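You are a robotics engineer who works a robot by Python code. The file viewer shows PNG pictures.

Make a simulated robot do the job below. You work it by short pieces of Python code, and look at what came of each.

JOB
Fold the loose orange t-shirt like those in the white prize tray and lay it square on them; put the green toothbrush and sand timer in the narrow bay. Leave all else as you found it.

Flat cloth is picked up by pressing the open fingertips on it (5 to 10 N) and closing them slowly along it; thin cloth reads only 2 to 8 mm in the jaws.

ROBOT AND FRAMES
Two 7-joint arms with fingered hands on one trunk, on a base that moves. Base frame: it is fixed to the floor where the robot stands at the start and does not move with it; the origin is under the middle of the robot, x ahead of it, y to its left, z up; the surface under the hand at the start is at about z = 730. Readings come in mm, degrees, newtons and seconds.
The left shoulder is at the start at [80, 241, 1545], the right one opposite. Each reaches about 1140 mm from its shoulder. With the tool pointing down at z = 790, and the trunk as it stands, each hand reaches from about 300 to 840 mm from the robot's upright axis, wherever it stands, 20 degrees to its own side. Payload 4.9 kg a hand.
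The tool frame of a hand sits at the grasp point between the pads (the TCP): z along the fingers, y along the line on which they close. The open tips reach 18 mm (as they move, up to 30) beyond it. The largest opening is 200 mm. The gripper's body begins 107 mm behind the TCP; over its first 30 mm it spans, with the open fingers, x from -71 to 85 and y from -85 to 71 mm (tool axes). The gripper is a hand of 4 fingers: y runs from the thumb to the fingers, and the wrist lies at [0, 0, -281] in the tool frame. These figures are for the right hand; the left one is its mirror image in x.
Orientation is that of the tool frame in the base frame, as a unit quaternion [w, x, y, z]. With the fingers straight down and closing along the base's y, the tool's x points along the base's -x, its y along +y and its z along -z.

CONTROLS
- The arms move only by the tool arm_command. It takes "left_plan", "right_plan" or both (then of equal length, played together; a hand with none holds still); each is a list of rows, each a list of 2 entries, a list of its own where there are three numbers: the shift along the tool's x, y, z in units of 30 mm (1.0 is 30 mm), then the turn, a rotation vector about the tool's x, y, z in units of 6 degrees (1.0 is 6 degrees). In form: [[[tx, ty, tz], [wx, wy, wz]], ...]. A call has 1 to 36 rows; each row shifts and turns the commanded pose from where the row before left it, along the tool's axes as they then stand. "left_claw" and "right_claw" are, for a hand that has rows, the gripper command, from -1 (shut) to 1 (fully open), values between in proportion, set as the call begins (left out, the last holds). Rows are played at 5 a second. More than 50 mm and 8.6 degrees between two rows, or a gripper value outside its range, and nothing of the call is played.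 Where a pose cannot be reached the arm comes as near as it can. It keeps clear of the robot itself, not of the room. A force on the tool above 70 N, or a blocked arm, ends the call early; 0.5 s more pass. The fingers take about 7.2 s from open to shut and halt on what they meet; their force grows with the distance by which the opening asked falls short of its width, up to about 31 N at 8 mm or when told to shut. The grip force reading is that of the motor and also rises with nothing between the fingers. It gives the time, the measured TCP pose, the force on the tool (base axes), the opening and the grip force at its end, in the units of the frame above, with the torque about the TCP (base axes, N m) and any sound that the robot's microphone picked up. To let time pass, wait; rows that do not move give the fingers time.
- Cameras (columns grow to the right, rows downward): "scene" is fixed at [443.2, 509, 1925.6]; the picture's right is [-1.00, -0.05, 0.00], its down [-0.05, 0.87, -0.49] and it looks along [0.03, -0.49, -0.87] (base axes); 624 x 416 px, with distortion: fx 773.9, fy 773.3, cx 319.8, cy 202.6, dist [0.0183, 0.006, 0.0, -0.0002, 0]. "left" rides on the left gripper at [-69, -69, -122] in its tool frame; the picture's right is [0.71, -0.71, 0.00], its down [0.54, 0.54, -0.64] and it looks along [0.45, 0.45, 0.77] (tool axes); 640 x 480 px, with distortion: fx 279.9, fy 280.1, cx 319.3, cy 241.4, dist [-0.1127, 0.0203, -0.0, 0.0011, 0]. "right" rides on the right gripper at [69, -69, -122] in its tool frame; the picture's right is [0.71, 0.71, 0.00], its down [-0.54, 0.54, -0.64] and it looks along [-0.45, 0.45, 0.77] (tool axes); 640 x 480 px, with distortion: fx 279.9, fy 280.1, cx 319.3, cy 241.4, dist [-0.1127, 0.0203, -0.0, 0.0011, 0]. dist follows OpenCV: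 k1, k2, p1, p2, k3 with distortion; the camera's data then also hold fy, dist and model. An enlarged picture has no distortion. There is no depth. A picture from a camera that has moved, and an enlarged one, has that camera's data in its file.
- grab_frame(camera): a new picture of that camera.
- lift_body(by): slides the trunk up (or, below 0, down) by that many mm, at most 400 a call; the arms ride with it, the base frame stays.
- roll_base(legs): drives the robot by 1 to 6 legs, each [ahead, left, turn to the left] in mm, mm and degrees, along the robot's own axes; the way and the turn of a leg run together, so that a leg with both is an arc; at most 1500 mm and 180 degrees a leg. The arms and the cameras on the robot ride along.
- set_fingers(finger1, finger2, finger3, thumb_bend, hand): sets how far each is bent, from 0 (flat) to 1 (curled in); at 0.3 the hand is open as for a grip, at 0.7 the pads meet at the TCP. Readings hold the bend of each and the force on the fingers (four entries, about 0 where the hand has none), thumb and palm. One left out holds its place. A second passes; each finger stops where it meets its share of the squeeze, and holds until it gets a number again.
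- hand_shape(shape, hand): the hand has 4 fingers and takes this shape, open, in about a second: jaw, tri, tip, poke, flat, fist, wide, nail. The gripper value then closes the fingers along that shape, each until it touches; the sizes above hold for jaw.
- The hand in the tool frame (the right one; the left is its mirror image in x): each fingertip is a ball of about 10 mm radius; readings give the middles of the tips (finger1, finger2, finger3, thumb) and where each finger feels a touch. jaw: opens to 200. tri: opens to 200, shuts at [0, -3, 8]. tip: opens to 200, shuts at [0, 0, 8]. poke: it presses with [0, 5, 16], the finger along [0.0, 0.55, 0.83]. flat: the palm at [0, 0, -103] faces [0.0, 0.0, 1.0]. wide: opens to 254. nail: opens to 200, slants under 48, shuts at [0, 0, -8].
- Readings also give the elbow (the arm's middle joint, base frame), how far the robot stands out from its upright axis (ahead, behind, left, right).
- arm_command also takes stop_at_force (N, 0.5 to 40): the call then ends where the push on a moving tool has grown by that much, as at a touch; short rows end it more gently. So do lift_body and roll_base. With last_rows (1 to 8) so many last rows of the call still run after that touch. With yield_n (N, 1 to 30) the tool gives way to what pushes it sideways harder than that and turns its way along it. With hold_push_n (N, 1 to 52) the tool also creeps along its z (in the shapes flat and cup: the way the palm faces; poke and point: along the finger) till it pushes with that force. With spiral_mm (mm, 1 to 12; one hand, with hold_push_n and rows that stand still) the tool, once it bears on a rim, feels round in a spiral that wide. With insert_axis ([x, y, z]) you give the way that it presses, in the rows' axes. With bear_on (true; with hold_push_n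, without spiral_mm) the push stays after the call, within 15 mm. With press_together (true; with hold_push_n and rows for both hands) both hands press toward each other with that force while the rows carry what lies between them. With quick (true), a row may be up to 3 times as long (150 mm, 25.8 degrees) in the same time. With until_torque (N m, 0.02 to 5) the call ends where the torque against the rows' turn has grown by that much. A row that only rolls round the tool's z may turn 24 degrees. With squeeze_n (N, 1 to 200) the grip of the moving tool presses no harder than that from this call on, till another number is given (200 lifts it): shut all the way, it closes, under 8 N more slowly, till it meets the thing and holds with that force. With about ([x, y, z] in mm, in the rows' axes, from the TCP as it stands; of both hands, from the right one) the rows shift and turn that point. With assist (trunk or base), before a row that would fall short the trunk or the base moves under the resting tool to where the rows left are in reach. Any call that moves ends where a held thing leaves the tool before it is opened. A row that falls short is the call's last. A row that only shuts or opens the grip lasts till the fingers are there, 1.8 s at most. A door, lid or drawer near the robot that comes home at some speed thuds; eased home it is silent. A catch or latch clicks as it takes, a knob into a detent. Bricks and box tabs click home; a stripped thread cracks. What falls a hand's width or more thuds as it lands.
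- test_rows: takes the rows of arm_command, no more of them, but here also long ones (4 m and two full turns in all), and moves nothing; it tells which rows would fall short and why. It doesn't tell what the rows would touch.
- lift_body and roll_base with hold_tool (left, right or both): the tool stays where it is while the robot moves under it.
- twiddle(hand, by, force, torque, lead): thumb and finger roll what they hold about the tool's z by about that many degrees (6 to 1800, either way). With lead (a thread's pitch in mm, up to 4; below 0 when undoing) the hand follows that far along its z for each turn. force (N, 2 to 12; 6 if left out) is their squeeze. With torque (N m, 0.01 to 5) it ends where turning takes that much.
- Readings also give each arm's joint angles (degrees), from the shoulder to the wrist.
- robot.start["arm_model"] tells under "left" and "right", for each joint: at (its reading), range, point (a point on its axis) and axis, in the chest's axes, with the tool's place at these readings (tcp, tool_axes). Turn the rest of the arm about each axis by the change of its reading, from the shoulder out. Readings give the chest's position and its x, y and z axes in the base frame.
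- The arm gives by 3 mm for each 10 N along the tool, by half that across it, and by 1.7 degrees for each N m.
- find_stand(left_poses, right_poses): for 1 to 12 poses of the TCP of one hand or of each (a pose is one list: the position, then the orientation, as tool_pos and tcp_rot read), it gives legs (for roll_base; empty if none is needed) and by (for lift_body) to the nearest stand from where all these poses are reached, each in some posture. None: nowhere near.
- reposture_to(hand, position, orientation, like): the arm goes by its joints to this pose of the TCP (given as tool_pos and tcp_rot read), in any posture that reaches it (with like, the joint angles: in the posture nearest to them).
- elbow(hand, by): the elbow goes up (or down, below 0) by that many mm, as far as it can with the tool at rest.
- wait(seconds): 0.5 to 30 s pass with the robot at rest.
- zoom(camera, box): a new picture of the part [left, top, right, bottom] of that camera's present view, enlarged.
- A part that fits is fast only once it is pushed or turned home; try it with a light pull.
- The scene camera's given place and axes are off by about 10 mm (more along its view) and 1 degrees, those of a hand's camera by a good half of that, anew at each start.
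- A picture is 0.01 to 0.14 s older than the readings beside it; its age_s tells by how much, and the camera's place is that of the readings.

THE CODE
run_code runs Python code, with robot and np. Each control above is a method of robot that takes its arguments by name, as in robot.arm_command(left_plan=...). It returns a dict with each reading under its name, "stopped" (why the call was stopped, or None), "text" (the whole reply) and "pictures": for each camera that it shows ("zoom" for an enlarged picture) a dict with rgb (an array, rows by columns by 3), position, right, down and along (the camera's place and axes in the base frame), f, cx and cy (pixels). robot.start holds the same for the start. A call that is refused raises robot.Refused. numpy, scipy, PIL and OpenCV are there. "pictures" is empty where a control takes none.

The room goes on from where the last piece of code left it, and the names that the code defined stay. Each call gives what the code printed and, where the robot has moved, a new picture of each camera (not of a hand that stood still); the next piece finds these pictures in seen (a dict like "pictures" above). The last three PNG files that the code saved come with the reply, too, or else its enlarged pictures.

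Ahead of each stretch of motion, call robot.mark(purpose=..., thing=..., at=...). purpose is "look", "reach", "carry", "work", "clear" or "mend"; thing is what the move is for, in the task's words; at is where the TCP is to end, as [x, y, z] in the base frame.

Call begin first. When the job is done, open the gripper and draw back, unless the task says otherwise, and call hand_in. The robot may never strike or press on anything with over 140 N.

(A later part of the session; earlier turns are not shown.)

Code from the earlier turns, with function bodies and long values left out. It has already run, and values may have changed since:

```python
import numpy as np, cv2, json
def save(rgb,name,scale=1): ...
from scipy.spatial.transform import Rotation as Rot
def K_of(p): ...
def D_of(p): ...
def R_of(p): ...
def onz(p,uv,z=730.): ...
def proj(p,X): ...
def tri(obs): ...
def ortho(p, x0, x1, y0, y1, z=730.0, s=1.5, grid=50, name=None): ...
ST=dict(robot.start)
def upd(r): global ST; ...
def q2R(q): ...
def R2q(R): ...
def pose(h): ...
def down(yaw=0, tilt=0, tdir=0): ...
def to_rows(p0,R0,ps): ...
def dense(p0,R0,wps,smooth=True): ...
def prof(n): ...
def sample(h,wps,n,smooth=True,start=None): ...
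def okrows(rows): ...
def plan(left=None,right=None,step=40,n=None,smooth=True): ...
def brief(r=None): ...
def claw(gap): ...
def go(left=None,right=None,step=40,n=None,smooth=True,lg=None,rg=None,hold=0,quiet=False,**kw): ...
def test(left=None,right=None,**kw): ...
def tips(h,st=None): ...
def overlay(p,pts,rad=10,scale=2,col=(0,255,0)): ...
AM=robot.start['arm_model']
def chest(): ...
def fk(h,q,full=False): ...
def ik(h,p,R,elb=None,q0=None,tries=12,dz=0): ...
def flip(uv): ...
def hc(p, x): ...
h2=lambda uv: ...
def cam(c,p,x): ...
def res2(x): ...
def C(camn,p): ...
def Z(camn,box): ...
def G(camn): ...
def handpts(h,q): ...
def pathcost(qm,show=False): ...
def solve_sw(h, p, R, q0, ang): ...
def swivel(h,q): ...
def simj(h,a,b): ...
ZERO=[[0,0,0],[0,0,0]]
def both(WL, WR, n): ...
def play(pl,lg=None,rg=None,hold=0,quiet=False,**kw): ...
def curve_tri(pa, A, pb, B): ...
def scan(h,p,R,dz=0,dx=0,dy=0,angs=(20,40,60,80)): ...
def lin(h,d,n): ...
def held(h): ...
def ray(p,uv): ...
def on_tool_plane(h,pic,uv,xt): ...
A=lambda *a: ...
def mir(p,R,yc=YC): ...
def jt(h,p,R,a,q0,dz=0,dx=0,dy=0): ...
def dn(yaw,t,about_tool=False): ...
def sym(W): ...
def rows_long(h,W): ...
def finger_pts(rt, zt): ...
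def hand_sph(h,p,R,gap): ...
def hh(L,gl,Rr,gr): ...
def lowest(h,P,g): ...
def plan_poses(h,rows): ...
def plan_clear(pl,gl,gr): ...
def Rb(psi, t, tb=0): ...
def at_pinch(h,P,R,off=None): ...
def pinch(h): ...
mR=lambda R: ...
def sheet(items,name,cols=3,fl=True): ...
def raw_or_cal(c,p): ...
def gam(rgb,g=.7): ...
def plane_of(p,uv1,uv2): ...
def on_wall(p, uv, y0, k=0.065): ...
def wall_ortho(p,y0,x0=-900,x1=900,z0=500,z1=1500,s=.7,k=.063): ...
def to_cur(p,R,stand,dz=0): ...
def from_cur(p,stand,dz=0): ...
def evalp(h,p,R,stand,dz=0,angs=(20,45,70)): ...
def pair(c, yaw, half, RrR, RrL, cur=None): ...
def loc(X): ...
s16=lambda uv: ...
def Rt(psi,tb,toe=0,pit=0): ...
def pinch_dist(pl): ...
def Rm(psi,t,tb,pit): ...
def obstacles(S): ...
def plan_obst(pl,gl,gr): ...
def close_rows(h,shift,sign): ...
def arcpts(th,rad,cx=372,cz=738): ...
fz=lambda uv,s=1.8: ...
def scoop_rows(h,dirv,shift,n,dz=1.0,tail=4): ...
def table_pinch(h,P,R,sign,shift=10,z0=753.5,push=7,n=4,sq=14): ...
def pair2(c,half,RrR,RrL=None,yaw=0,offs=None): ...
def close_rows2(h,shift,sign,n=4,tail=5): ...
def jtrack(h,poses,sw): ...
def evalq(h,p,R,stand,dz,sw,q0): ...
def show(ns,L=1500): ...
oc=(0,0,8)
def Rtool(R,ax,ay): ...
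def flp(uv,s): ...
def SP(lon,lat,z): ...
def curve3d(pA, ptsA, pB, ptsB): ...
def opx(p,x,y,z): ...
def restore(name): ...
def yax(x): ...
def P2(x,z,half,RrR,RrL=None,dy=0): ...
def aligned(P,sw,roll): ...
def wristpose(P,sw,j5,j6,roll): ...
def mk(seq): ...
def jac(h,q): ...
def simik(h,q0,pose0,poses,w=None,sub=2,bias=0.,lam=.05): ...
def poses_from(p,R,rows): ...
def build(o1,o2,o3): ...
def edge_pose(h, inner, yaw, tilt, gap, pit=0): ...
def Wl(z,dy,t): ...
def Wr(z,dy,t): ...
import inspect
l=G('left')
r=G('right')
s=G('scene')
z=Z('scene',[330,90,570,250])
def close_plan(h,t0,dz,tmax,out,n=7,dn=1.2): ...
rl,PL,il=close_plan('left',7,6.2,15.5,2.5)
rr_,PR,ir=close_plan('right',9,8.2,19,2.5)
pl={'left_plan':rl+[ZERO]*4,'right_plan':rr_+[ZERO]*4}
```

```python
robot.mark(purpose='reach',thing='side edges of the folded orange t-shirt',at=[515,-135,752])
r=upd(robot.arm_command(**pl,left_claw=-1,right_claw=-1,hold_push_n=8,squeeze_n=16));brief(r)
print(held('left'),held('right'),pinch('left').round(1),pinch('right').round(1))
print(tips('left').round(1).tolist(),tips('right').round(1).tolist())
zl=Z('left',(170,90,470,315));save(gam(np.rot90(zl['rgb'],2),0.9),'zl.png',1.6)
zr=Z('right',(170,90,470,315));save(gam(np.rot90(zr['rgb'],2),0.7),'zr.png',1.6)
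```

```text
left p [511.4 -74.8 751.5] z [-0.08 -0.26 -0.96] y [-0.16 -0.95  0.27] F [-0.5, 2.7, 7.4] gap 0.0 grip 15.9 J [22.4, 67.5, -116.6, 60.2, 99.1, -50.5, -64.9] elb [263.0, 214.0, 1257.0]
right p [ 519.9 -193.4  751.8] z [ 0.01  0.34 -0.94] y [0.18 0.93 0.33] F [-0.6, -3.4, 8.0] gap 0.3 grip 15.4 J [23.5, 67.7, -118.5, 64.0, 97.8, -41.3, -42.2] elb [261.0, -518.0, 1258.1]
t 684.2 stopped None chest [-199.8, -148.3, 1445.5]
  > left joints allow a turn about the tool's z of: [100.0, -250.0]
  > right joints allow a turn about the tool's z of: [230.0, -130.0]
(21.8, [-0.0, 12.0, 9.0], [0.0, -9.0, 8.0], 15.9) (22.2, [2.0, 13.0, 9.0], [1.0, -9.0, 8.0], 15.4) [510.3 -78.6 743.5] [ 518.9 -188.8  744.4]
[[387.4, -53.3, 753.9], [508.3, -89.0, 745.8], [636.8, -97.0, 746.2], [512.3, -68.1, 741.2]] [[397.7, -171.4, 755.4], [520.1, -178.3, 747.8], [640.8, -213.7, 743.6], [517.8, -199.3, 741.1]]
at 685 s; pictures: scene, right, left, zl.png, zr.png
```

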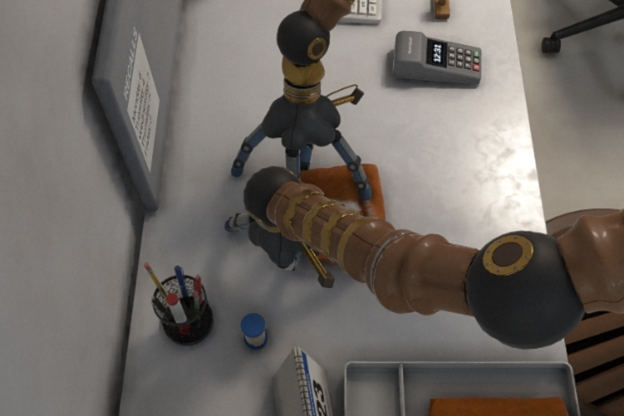

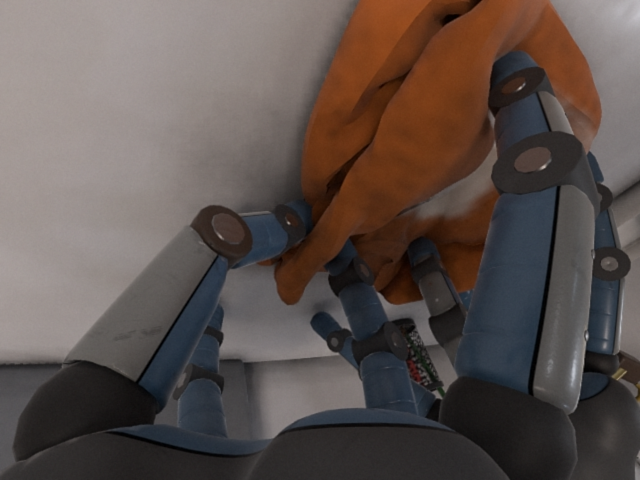

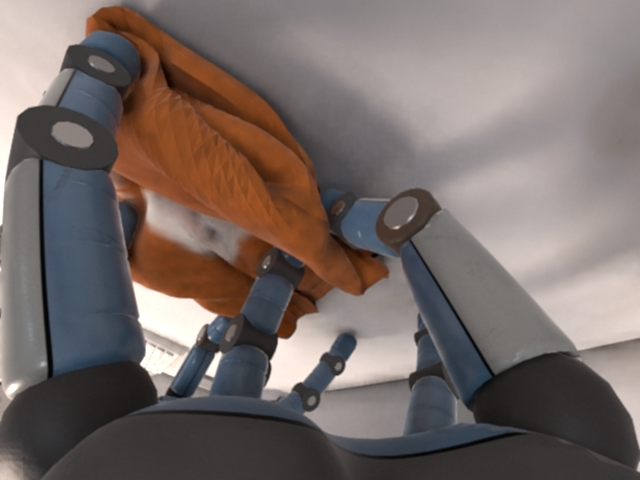

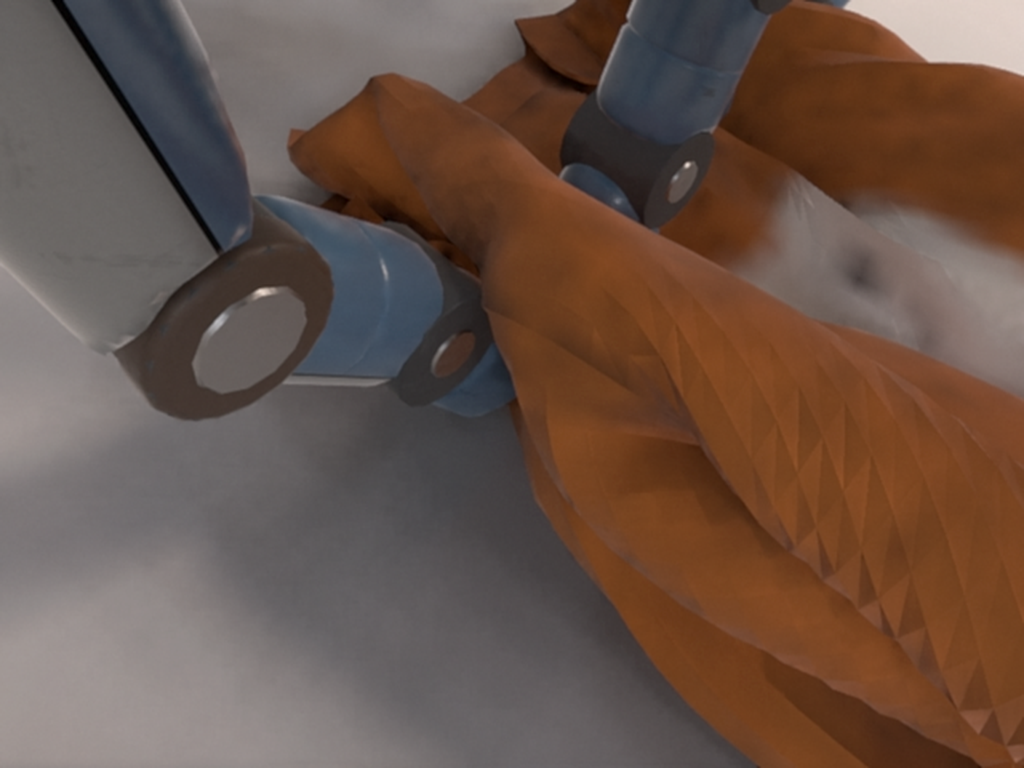

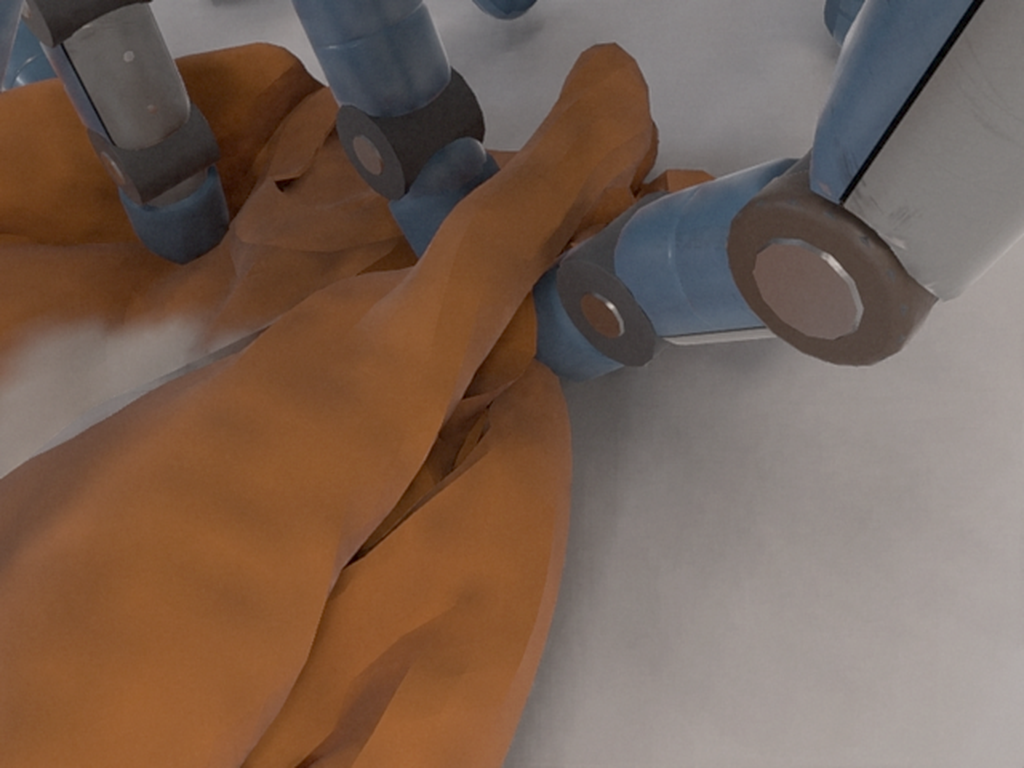

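```python
zl=Z('left',(280,160,400,250));save(gam(np.rot90(zl['rgb'],2),0.75),'zl.png',1.6)
zr=Z('right',(250,165,370,255));save(gam(np.rot90(zr['rgb'],2),0.55),'zr.png',1.6)
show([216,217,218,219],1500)
```

```text
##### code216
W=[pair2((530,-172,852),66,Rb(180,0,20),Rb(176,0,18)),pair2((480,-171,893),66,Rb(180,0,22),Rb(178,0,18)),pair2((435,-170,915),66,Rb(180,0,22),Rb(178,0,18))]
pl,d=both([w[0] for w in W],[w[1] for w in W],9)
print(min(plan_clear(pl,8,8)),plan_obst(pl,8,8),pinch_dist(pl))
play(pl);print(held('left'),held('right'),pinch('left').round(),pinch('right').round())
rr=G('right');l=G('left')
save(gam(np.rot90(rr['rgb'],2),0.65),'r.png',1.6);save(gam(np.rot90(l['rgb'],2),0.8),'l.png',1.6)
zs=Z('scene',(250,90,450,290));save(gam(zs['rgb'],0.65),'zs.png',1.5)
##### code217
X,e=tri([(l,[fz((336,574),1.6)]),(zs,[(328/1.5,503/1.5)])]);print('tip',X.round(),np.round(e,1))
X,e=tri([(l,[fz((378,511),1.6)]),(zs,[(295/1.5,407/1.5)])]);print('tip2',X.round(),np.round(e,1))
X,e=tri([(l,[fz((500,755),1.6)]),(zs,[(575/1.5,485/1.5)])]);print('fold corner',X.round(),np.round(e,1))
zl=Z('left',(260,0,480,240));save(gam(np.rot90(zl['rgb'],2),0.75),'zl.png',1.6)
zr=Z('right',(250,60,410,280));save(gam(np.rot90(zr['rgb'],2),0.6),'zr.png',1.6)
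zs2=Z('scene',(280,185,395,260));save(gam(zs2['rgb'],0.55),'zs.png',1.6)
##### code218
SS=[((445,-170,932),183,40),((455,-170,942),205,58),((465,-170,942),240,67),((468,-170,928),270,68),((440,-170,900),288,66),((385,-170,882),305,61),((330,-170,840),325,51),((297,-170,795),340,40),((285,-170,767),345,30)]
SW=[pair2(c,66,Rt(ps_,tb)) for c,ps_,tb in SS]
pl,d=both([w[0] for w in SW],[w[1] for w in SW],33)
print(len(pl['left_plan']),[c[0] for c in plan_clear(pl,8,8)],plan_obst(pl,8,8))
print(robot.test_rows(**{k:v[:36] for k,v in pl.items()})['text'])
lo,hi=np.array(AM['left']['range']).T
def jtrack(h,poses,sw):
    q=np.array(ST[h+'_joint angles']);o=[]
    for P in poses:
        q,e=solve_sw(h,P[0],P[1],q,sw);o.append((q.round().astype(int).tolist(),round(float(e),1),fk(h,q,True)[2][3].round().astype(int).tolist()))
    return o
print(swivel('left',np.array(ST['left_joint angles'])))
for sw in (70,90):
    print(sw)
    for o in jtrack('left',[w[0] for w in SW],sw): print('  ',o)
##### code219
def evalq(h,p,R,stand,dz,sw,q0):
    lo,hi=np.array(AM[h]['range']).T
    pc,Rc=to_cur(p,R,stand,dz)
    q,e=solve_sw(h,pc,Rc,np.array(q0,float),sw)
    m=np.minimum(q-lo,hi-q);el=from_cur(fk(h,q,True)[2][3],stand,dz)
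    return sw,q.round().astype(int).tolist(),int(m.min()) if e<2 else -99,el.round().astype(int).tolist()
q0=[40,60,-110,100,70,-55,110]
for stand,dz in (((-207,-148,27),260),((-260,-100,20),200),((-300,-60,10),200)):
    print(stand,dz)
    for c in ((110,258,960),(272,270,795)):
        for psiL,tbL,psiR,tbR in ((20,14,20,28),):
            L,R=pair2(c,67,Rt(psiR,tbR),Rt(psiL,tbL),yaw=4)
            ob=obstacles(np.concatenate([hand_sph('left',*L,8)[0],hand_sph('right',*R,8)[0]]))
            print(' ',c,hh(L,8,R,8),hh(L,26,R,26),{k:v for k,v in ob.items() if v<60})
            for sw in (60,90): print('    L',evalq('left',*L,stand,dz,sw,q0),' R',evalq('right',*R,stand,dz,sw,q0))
at 685 s; pictures: zl.png, zr.png
```

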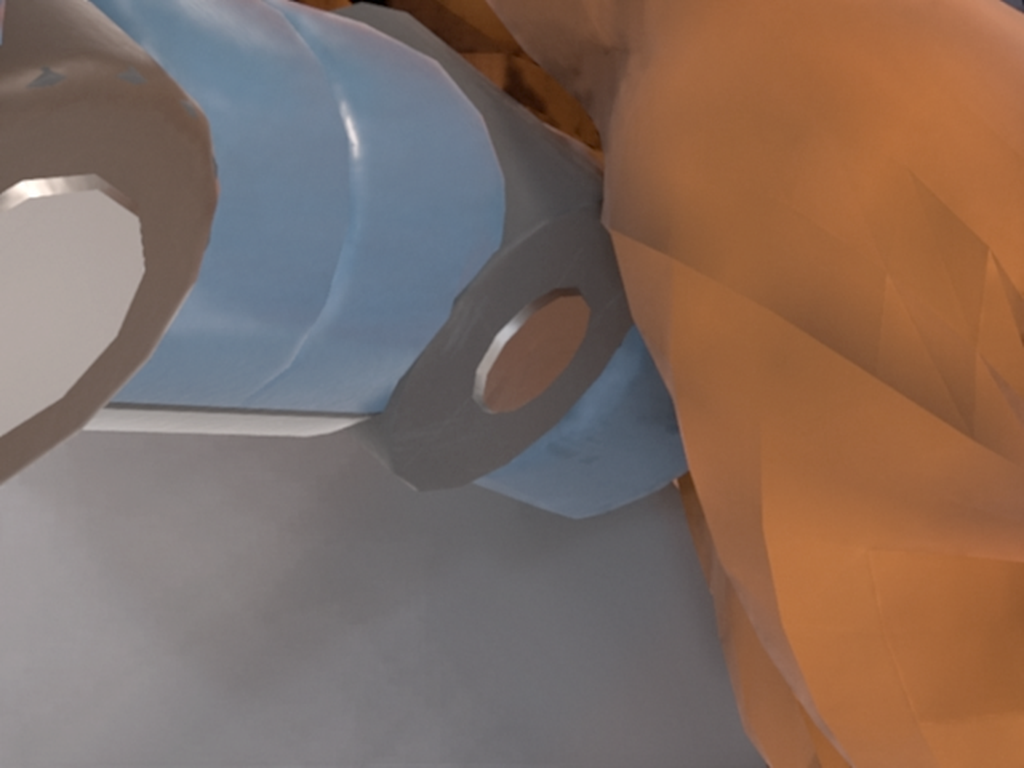

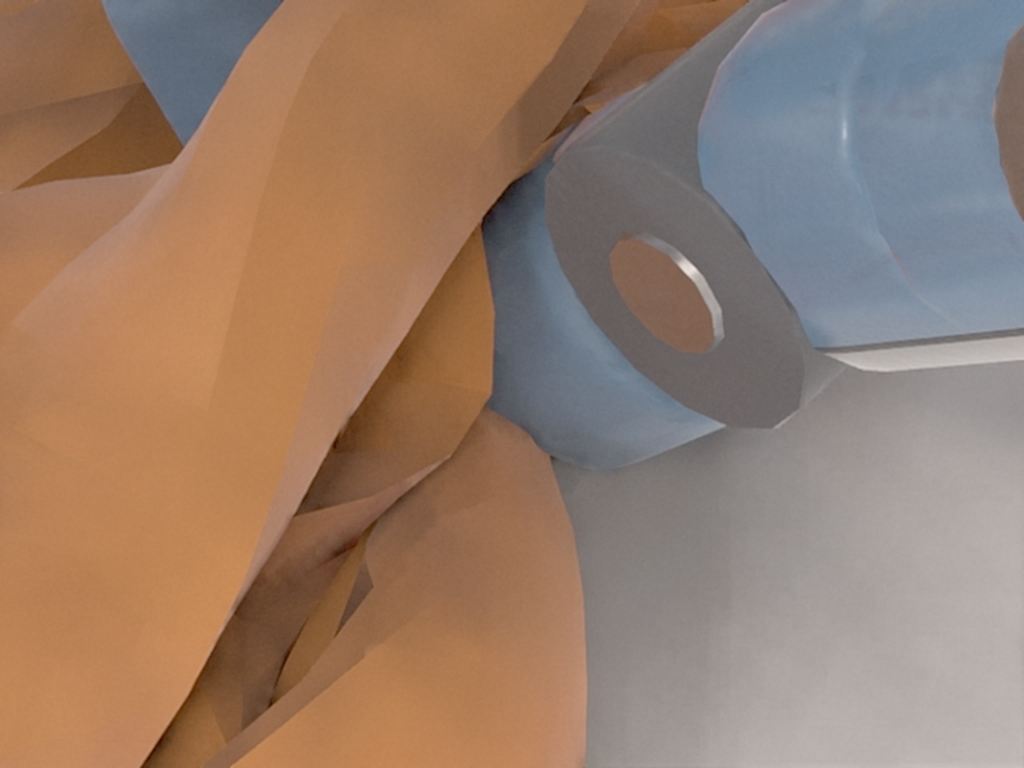

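```python
robot.mark(purpose='carry',thing='folded orange t-shirt',at=[252,268,795])
def rigid(dp,yaw=0,pit=0,base=None):
    # move both hands as one body about the middle of the pinches
    L,Rr=base or (pose('left'),pose('right'))
    c=(L[0]+L[1].apply(oc)+Rr[0]+Rr[1].apply(oc))/2
    Q=Rot.from_euler('z',yaw,degrees=True)*Rot.from_euler('y',pit,degrees=True)
    return [(c+np.array(dp,float)+Q.apply(P[0]-c),Q*P[1]) for P in(L,Rr)]
B0=(pose('left'),pose('right'))
W=[rigid((0,0,12)),rigid((-3,0,35))]
pl,d=both([w[0] for w in W],[w[1] for w in W],6)
play(pl);print(held('left'),held('right'),pinch('left').round(),pinch('right').round())
zl=Z('left',(170,90,470,315));save(gam(np.rot90(zl['rgb'],2),0.9),'zl.png',1.6)
zr=Z('right',(170,90,470,315));save(gam(np.rot90(zr['rgb'],2),0.7),'zr.png',1.6)
```

```text
left p [507.8 -76.2 784.4] z [-0.08 -0.26 -0.96] y [-0.16 -0.95  0.27] F [0.0, 0.7, -0.7] gap 0.0 grip 16.1 J [24.8, 70.5, -116.4, 66.7, 97.4, -51.7, -60.6] elb [266.0, 233.0, 1279.0]
right p [ 516.3 -192.9  784.5] z [ 0.02  0.34 -0.94] y [0.18 0.93 0.33] F [-1.5, -0.7, 0.1] gap 0.0 grip 15.5 J [25.7, 70.9, -118.5, 70.3, 95.6, -42.3, -37.5] elb [265.0, -536.0, 1281.0]
t 686.7 stopped None chest [-198.1, -148.3, 1445.3]
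  > left joints allow a turn about the tool's z of: [110.0, -250.0]
  > right joints allow a turn about the tool's z of: [230.0, -130.0]
(20.3, [0.0, 11.0, 9.0], [0.0, -9.0, 8.0], 16.1) (22.2, [2.0, 13.0, 9.0], [1.0, -9.0, 8.0], 15.5) [507. -79. 776.] [ 515. -188.  777.]
at 687 s; pictures: scene, right, left, zl.png, zr.png
```

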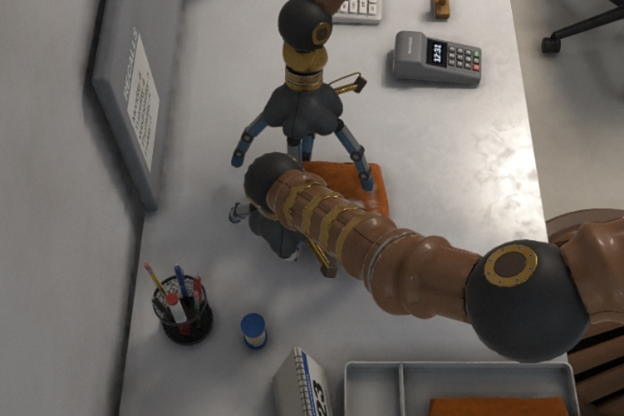

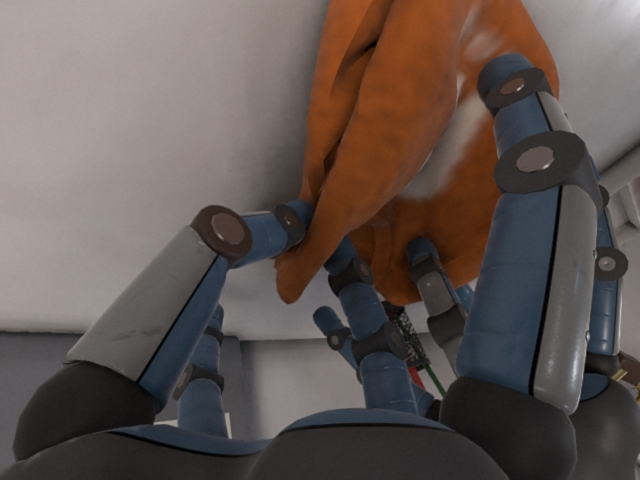

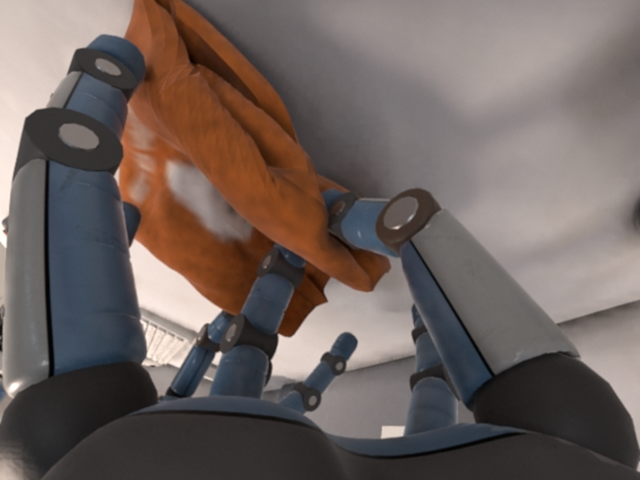

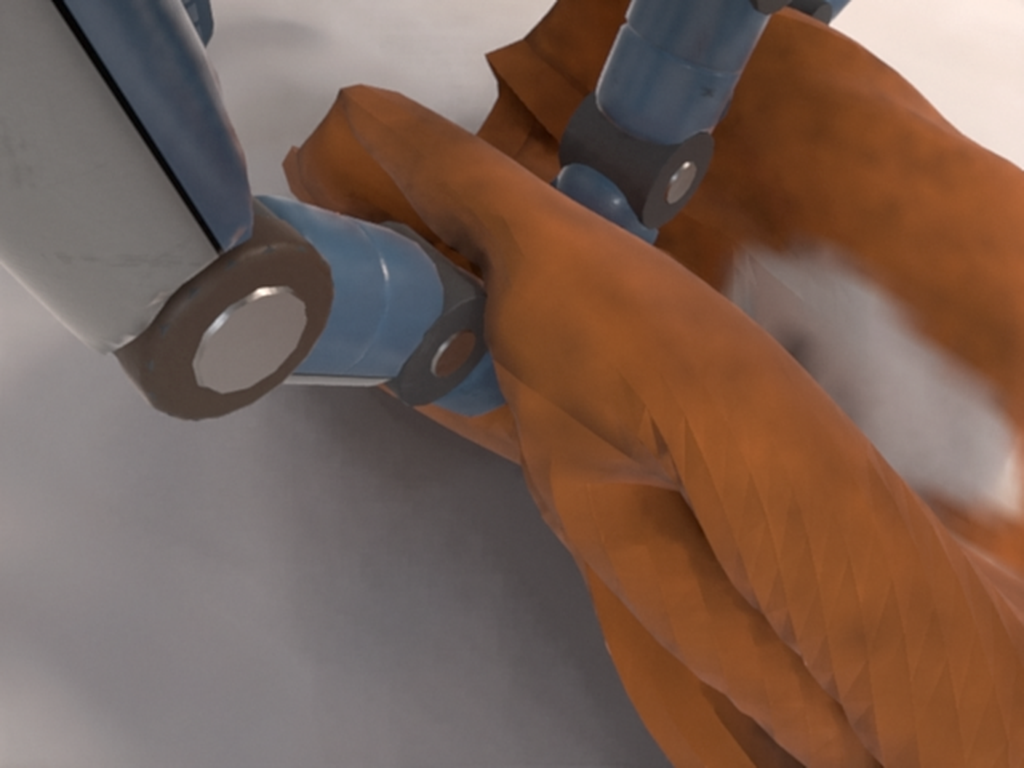

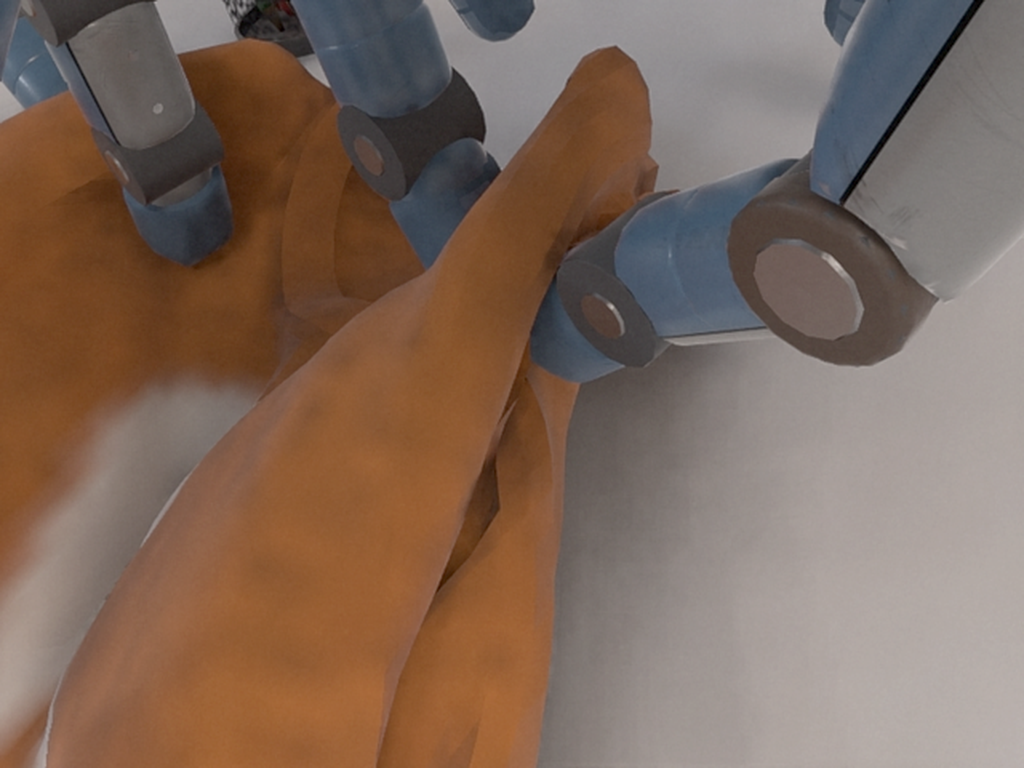

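```python
for z in (735,745,755,765):
    print(z,'L',onz(zl,[flp(u,1.6) for u in((385,388),(450,425),(523,465),(583,565),(605,640),(690,768))],z).round().tolist())
for z in (735,745,755,765):
    print(z,'R',onz(zr,[flp(u,1.6) for u in((580,385),(565,440),(555,580),(537,768))],z).round().tolist())
l=G('left');rr=G('right')
z1=Z('left',(260,60,440,240));save(gam(np.rot90(z1['rgb'],2),0.7),'zl.png',1.6)
z2=Z('left',(100,0,340,180));save(gam(np.rot90(z2['rgb'],2),0.7),'zl2.png',1.6)
zs=Z('scene',(250,190,400,290));save(gam(zs['rgb'],0.6),'zs.png',1.6)
```

```text
735 L [[534.0, -79.0, 735.0], [517.0, -81.0, 735.0], [500.0, -84.0, 735.0], [479.0, -73.0, 735.0], [468.0, -63.0, 735.0], [446.0, -53.0, 735.0]]
745 L [[529.0, -72.0, 745.0], [514.0, -74.0, 745.0], [498.0, -76.0, 745.0], [478.0, -66.0, 745.0], [468.0, -57.0, 745.0], [448.0, -48.0, 745.0]]
755 L [[525.0, -65.0, 755.0], [511.0, -67.0, 755.0], [496.0, -69.0, 755.0], [478.0, -59.0, 755.0], [468.0, -51.0, 755.0], [450.0, -42.0, 755.0]]
765 L [[521.0, -58.0, 765.0], [508.0, -60.0, 765.0], [494.0, -62.0, 765.0], [477.0, -53.0, 765.0], [469.0, -45.0, 765.0], [451.0, -37.0, 765.0]]
735 R [[528.0, -182.0, 735.0], [514.0, -188.0, 735.0], [486.0, -204.0, 735.0], [458.0, -219.0, 735.0]]
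745 R [[521.0, -189.0, 745.0], [508.0, -194.0, 745.0], [482.0, -209.0, 745.0], [456.0, -224.0, 745.0]]
755 R [[514.0, -196.0, 755.0], [502.0, -201.0, 755.0], [478.0, -215.0, 755.0], [455.0, -228.0, 755.0]]
765 R [[507.0, -204.0, 765.0], [496.0, -208.0, 765.0], [474.0, -220.0, 765.0], [453.0, -233.0, 765.0]]
at 687 s; pictures: zl.png, zl2.png, zs.png
```

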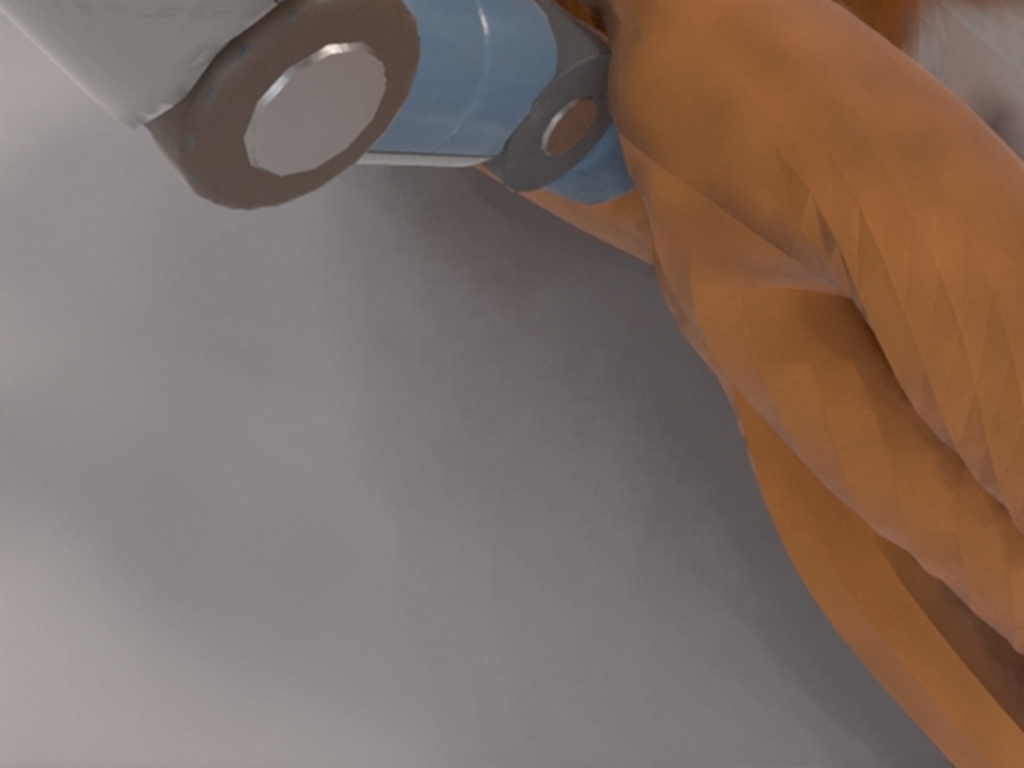

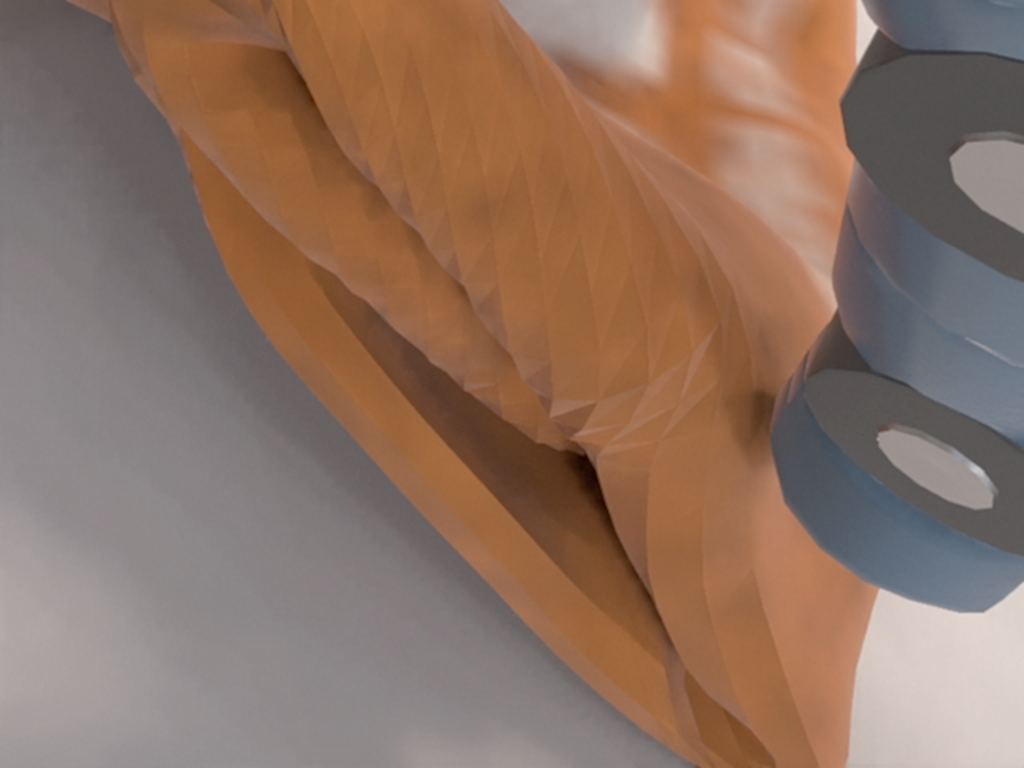

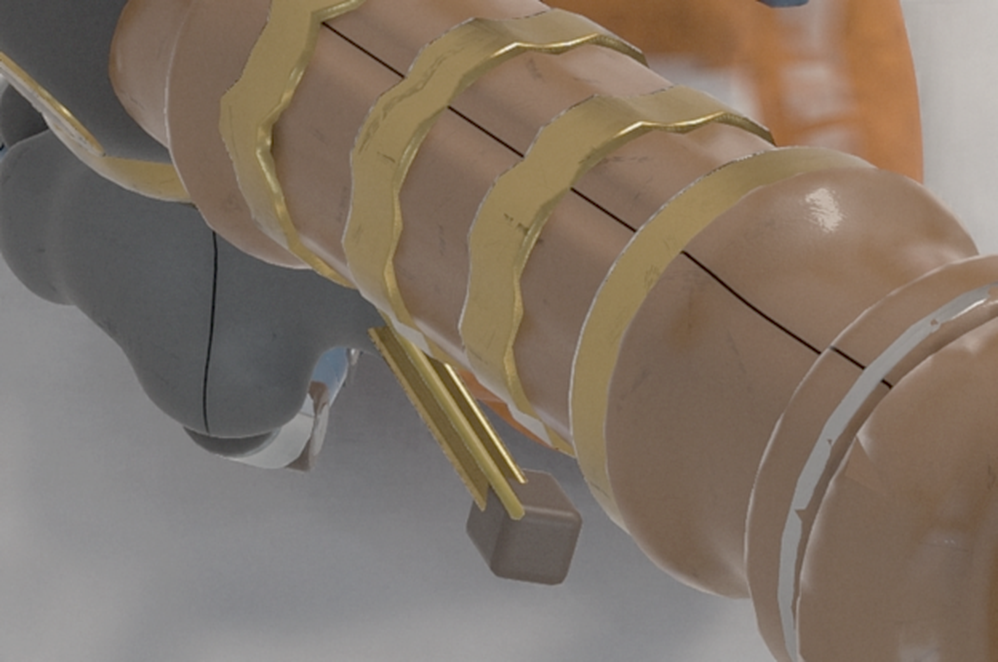

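```python
zl0,zr0=zl,zr
W=[rigid((-6,0,30))]
pl,d=both([w[0] for w in W],[w[1] for w in W],5)
play(pl,quiet=True);print(held('left'),held('right'),pinch('left').round(),pinch('right').round())
zl=Z('left',(170,90,470,315));save(gam(np.rot90(zl['rgb'],2),0.8),'zl.png',1.6)
zr=Z('right',(170,90,470,315));save(gam(np.rot90(zr['rgb'],2),0.7),'zr.png',1.6)
```

```text
(20.3, [0.0, 11.0, 9.0], [0.0, -9.0, 8.0], 15.8) (22.2, [2.0, 13.0, 9.0], [1.0, -9.0, 8.0], 16.0) [501. -79. 806.] [ 510. -188.  806.]
at 688 s; pictures: scene, right, left, zl.png, zr.png
```

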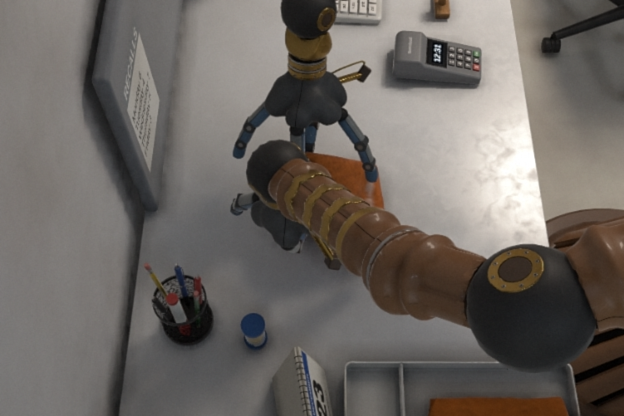

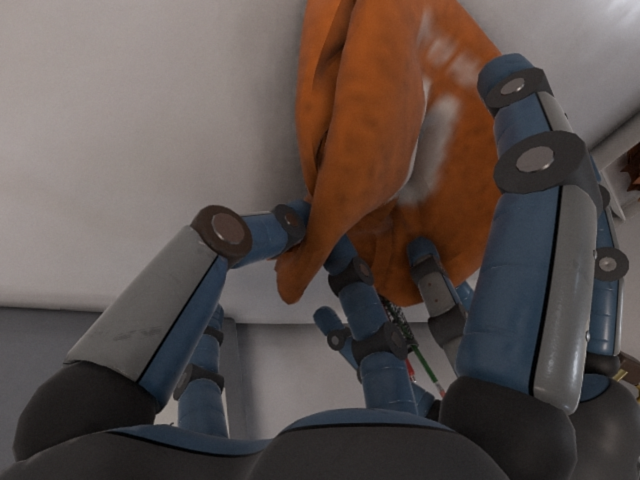

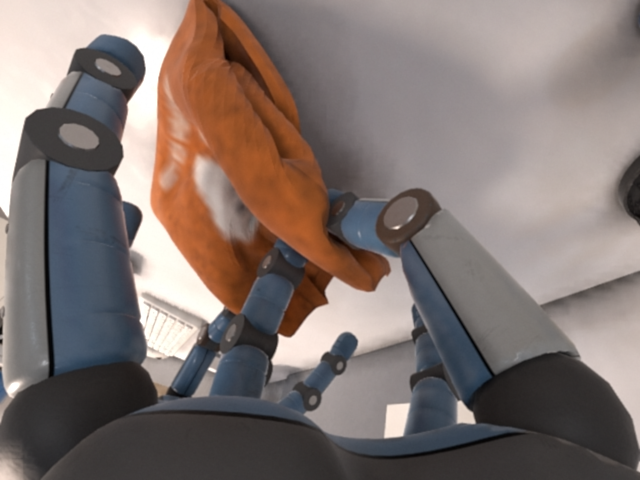

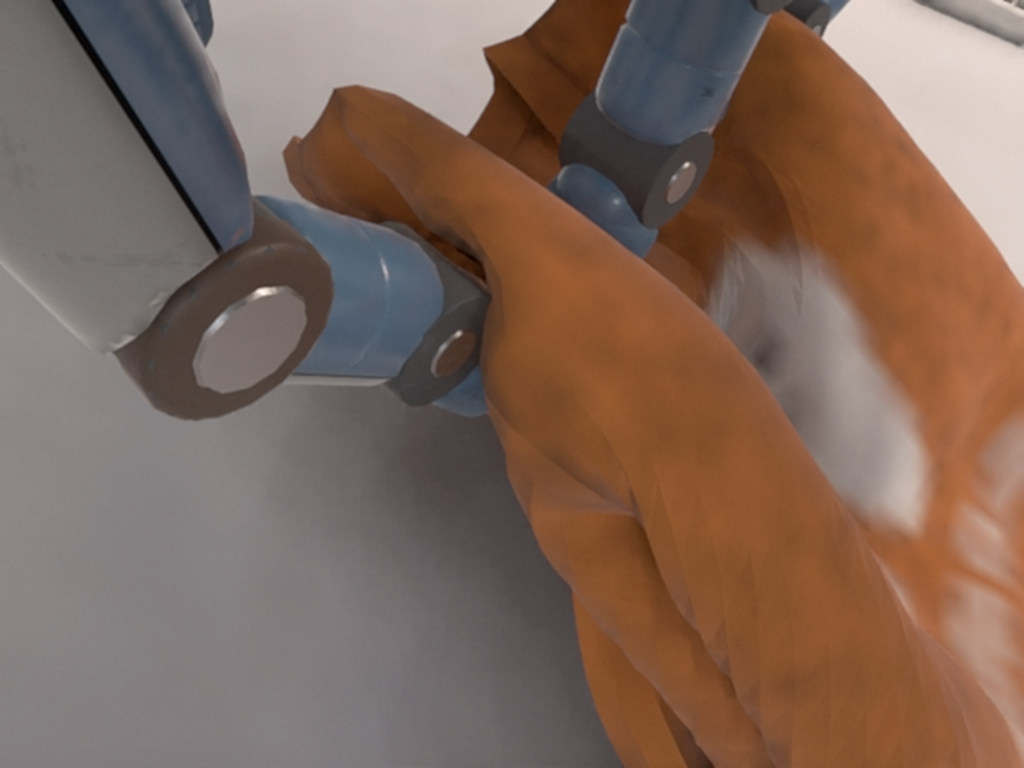

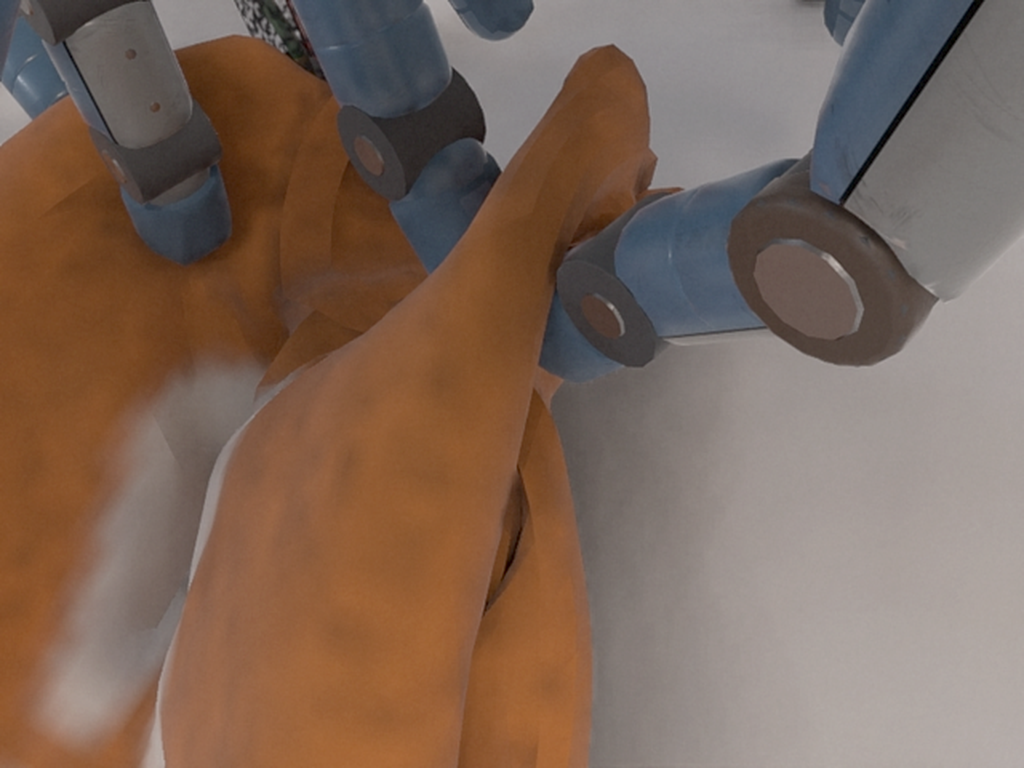

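```python
for z in (735,755,775):
    print(z,'L',onz(zl,[flp(u,1.6) for u in((300,385),(390,388),(488,415),(510,480),(540,550),(573,595),(585,680),(620,768))],z).round().tolist())
for z in (735,755,775):
    print(z,'R',onz(zr,[flp(u,1.6) for u in((562,380),(550,410),(575,520),(592,640),(585,768))],z).round().tolist())
l=G('left');rr=G('right')
save(gam(np.rot90(l['rgb'],2),0.7),'l.png',1.8)
save(gam(np.rot90(rr['rgb'],2),0.6),'r.png',1.8)
zs=Z('scene',(230,140,410,280));save(gam(zs['rgb'],0.6),'zs.png',1.6)
```

```text
735 L [[556.0, -86.0, 735.0], [539.0, -101.0, 735.0], [516.0, -112.0, 735.0], [500.0, -100.0, 735.0], [485.0, -89.0, 735.0], [473.0, -84.0, 735.0], [462.0, -70.0, 735.0], [448.0, -60.0, 735.0]]
755 L [[546.0, -74.0, 755.0], [531.0, -87.0, 755.0], [510.0, -96.0, 755.0], [496.0, -85.0, 755.0], [482.0, -76.0, 755.0], [472.0, -72.0, 755.0], [462.0, -59.0, 755.0], [449.0, -50.0, 755.0]]
775 L [[536.0, -61.0, 775.0], [523.0, -73.0, 775.0], [504.0, -81.0, 775.0], [492.0, -71.0, 775.0], [480.0, -63.0, 775.0], [471.0, -60.0, 775.0], [462.0, -48.0, 775.0], [451.0, -40.0, 775.0]]
735 R [[541.0, -156.0, 735.0], [531.0, -159.0, 735.0], [506.0, -183.0, 735.0], [484.0, -202.0, 735.0], [463.0, -214.0, 735.0]]
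755 R [[528.0, -171.0, 755.0], [519.0, -173.0, 755.0], [497.0, -195.0, 755.0], [477.0, -212.0, 755.0], [458.0, -222.0, 755.0]]
775 R [[514.0, -186.0, 775.0], [507.0, -188.0, 775.0], [487.0, -207.0, 775.0], [470.0, -221.0, 775.0], [454.0, -230.0, 775.0]]
at 688 s; pictures: l.png, r.png, zs.png
```

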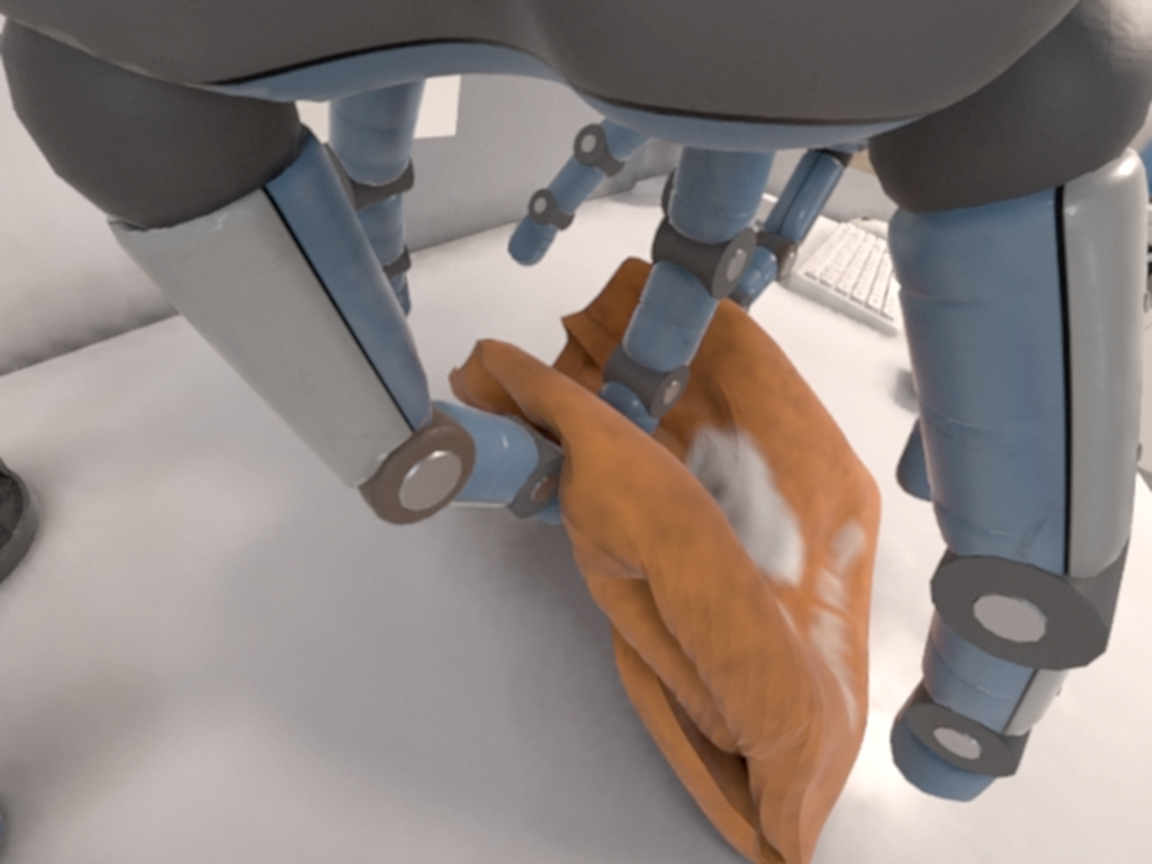

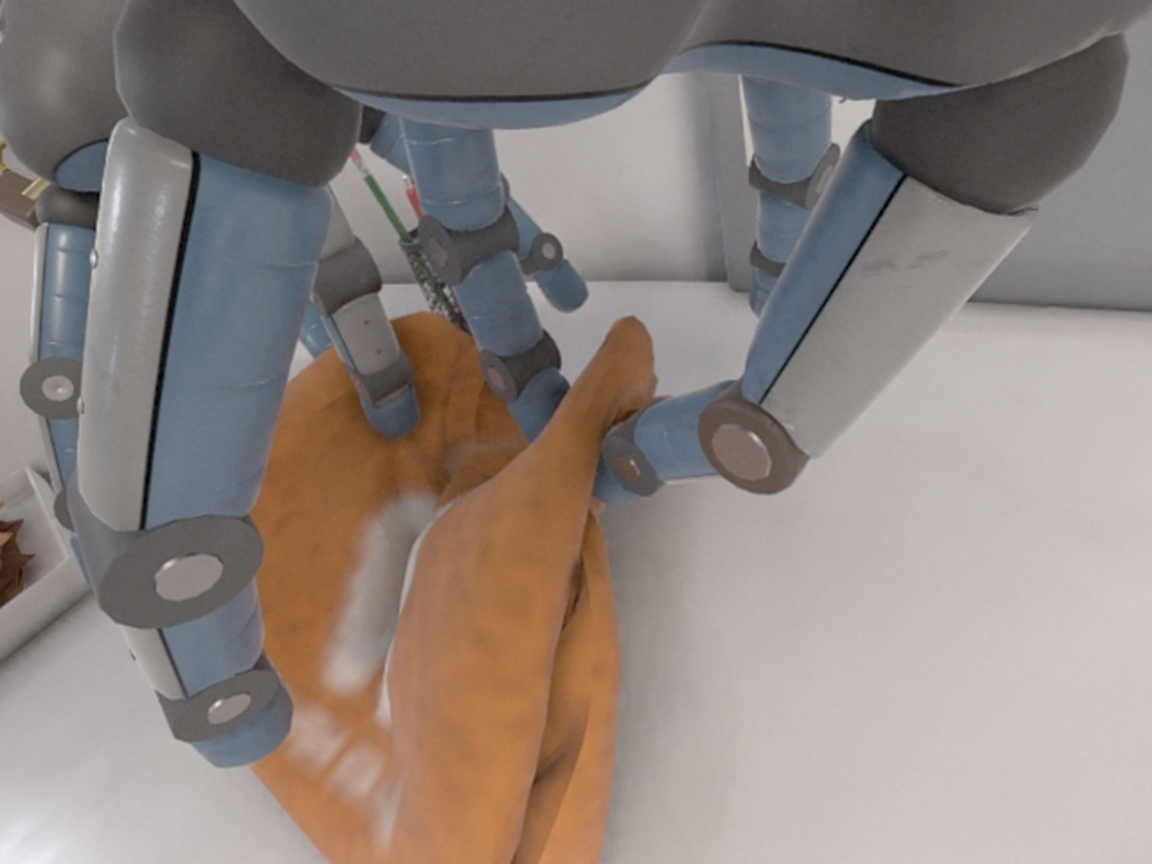

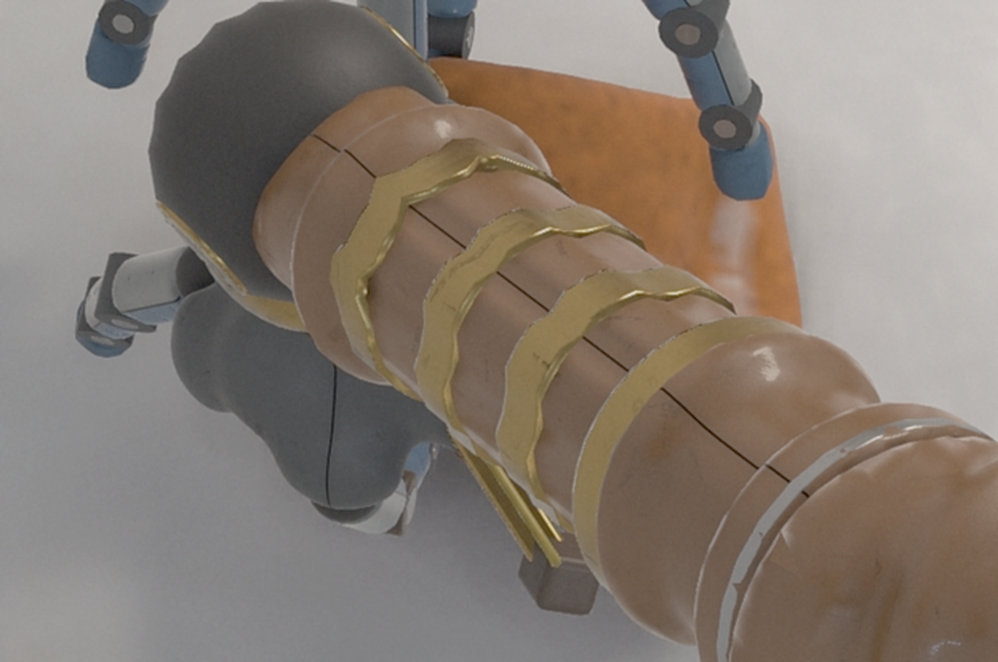

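```python
def lean(h,deg,P=None,dp=(0,0,0),yaw=0):
    p,R=P or pose(h);c=p+R.apply([0,1,8.5])
    Q=Rot.from_euler('z',yaw,degrees=True)*Rot.from_euler('x',deg*(-1 if h=='left' else 1),degrees=True)
    return c+np.array(dp,float)+Q.apply(p-c),Q*R
for dg in (20,25,30):
    L=lean('left',dg,yaw=8)
    pl=plan(left=[L],n=7)
    camp=L[0]+L[1].apply([-69,-69,-122])
    print(dg,L[1].apply([0,0,1]).round(2),camp.round(),min(plan_clear(pl,3,3)),plan_obst(pl,3,3),robot.test_rows(**pl)['text'].split('\n')[0])
    LO,HI=np.array(AM['left']['range']).T
    print(simik('left',ST['left_joint angles'],pose('left'),plan_poses('left',pl['left_plan']))[-1])
```

```text
20 [-0.01 -0.58 -0.82] [436.  56. 871.] (22, 'f2', 'f2') {'left': {'calmid': 78, 'caltop': 76, 'pens': 78, 'table': 58}} every row is in reach
([39, 64, -110, 73, 105, -45, -71], 0.0, 90)
25 [ 0.   -0.64 -0.77] [436.  61. 858.] (22, 'f2', 'f2') {'left': {'calmid': 69, 'caltop': 71, 'timer': 78, 'pens': 74, 'table': 57}} every row is in reach
([41, 61, -108, 71, 108, -46, -78], 0.0, 86)
30 [ 0.01 -0.71 -0.71] [435.  65. 845.] (22, 'f2', 'f2') {'left': {'cal': 78, 'calmid': 63, 'caltop': 61, 'timer': 71, 'pens': 71, 'table': 56}} every row is in reach
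([43, 57, -105, 69, 112, -47, -86], 0.0, 82)
at 688 s; pictures: scene
```

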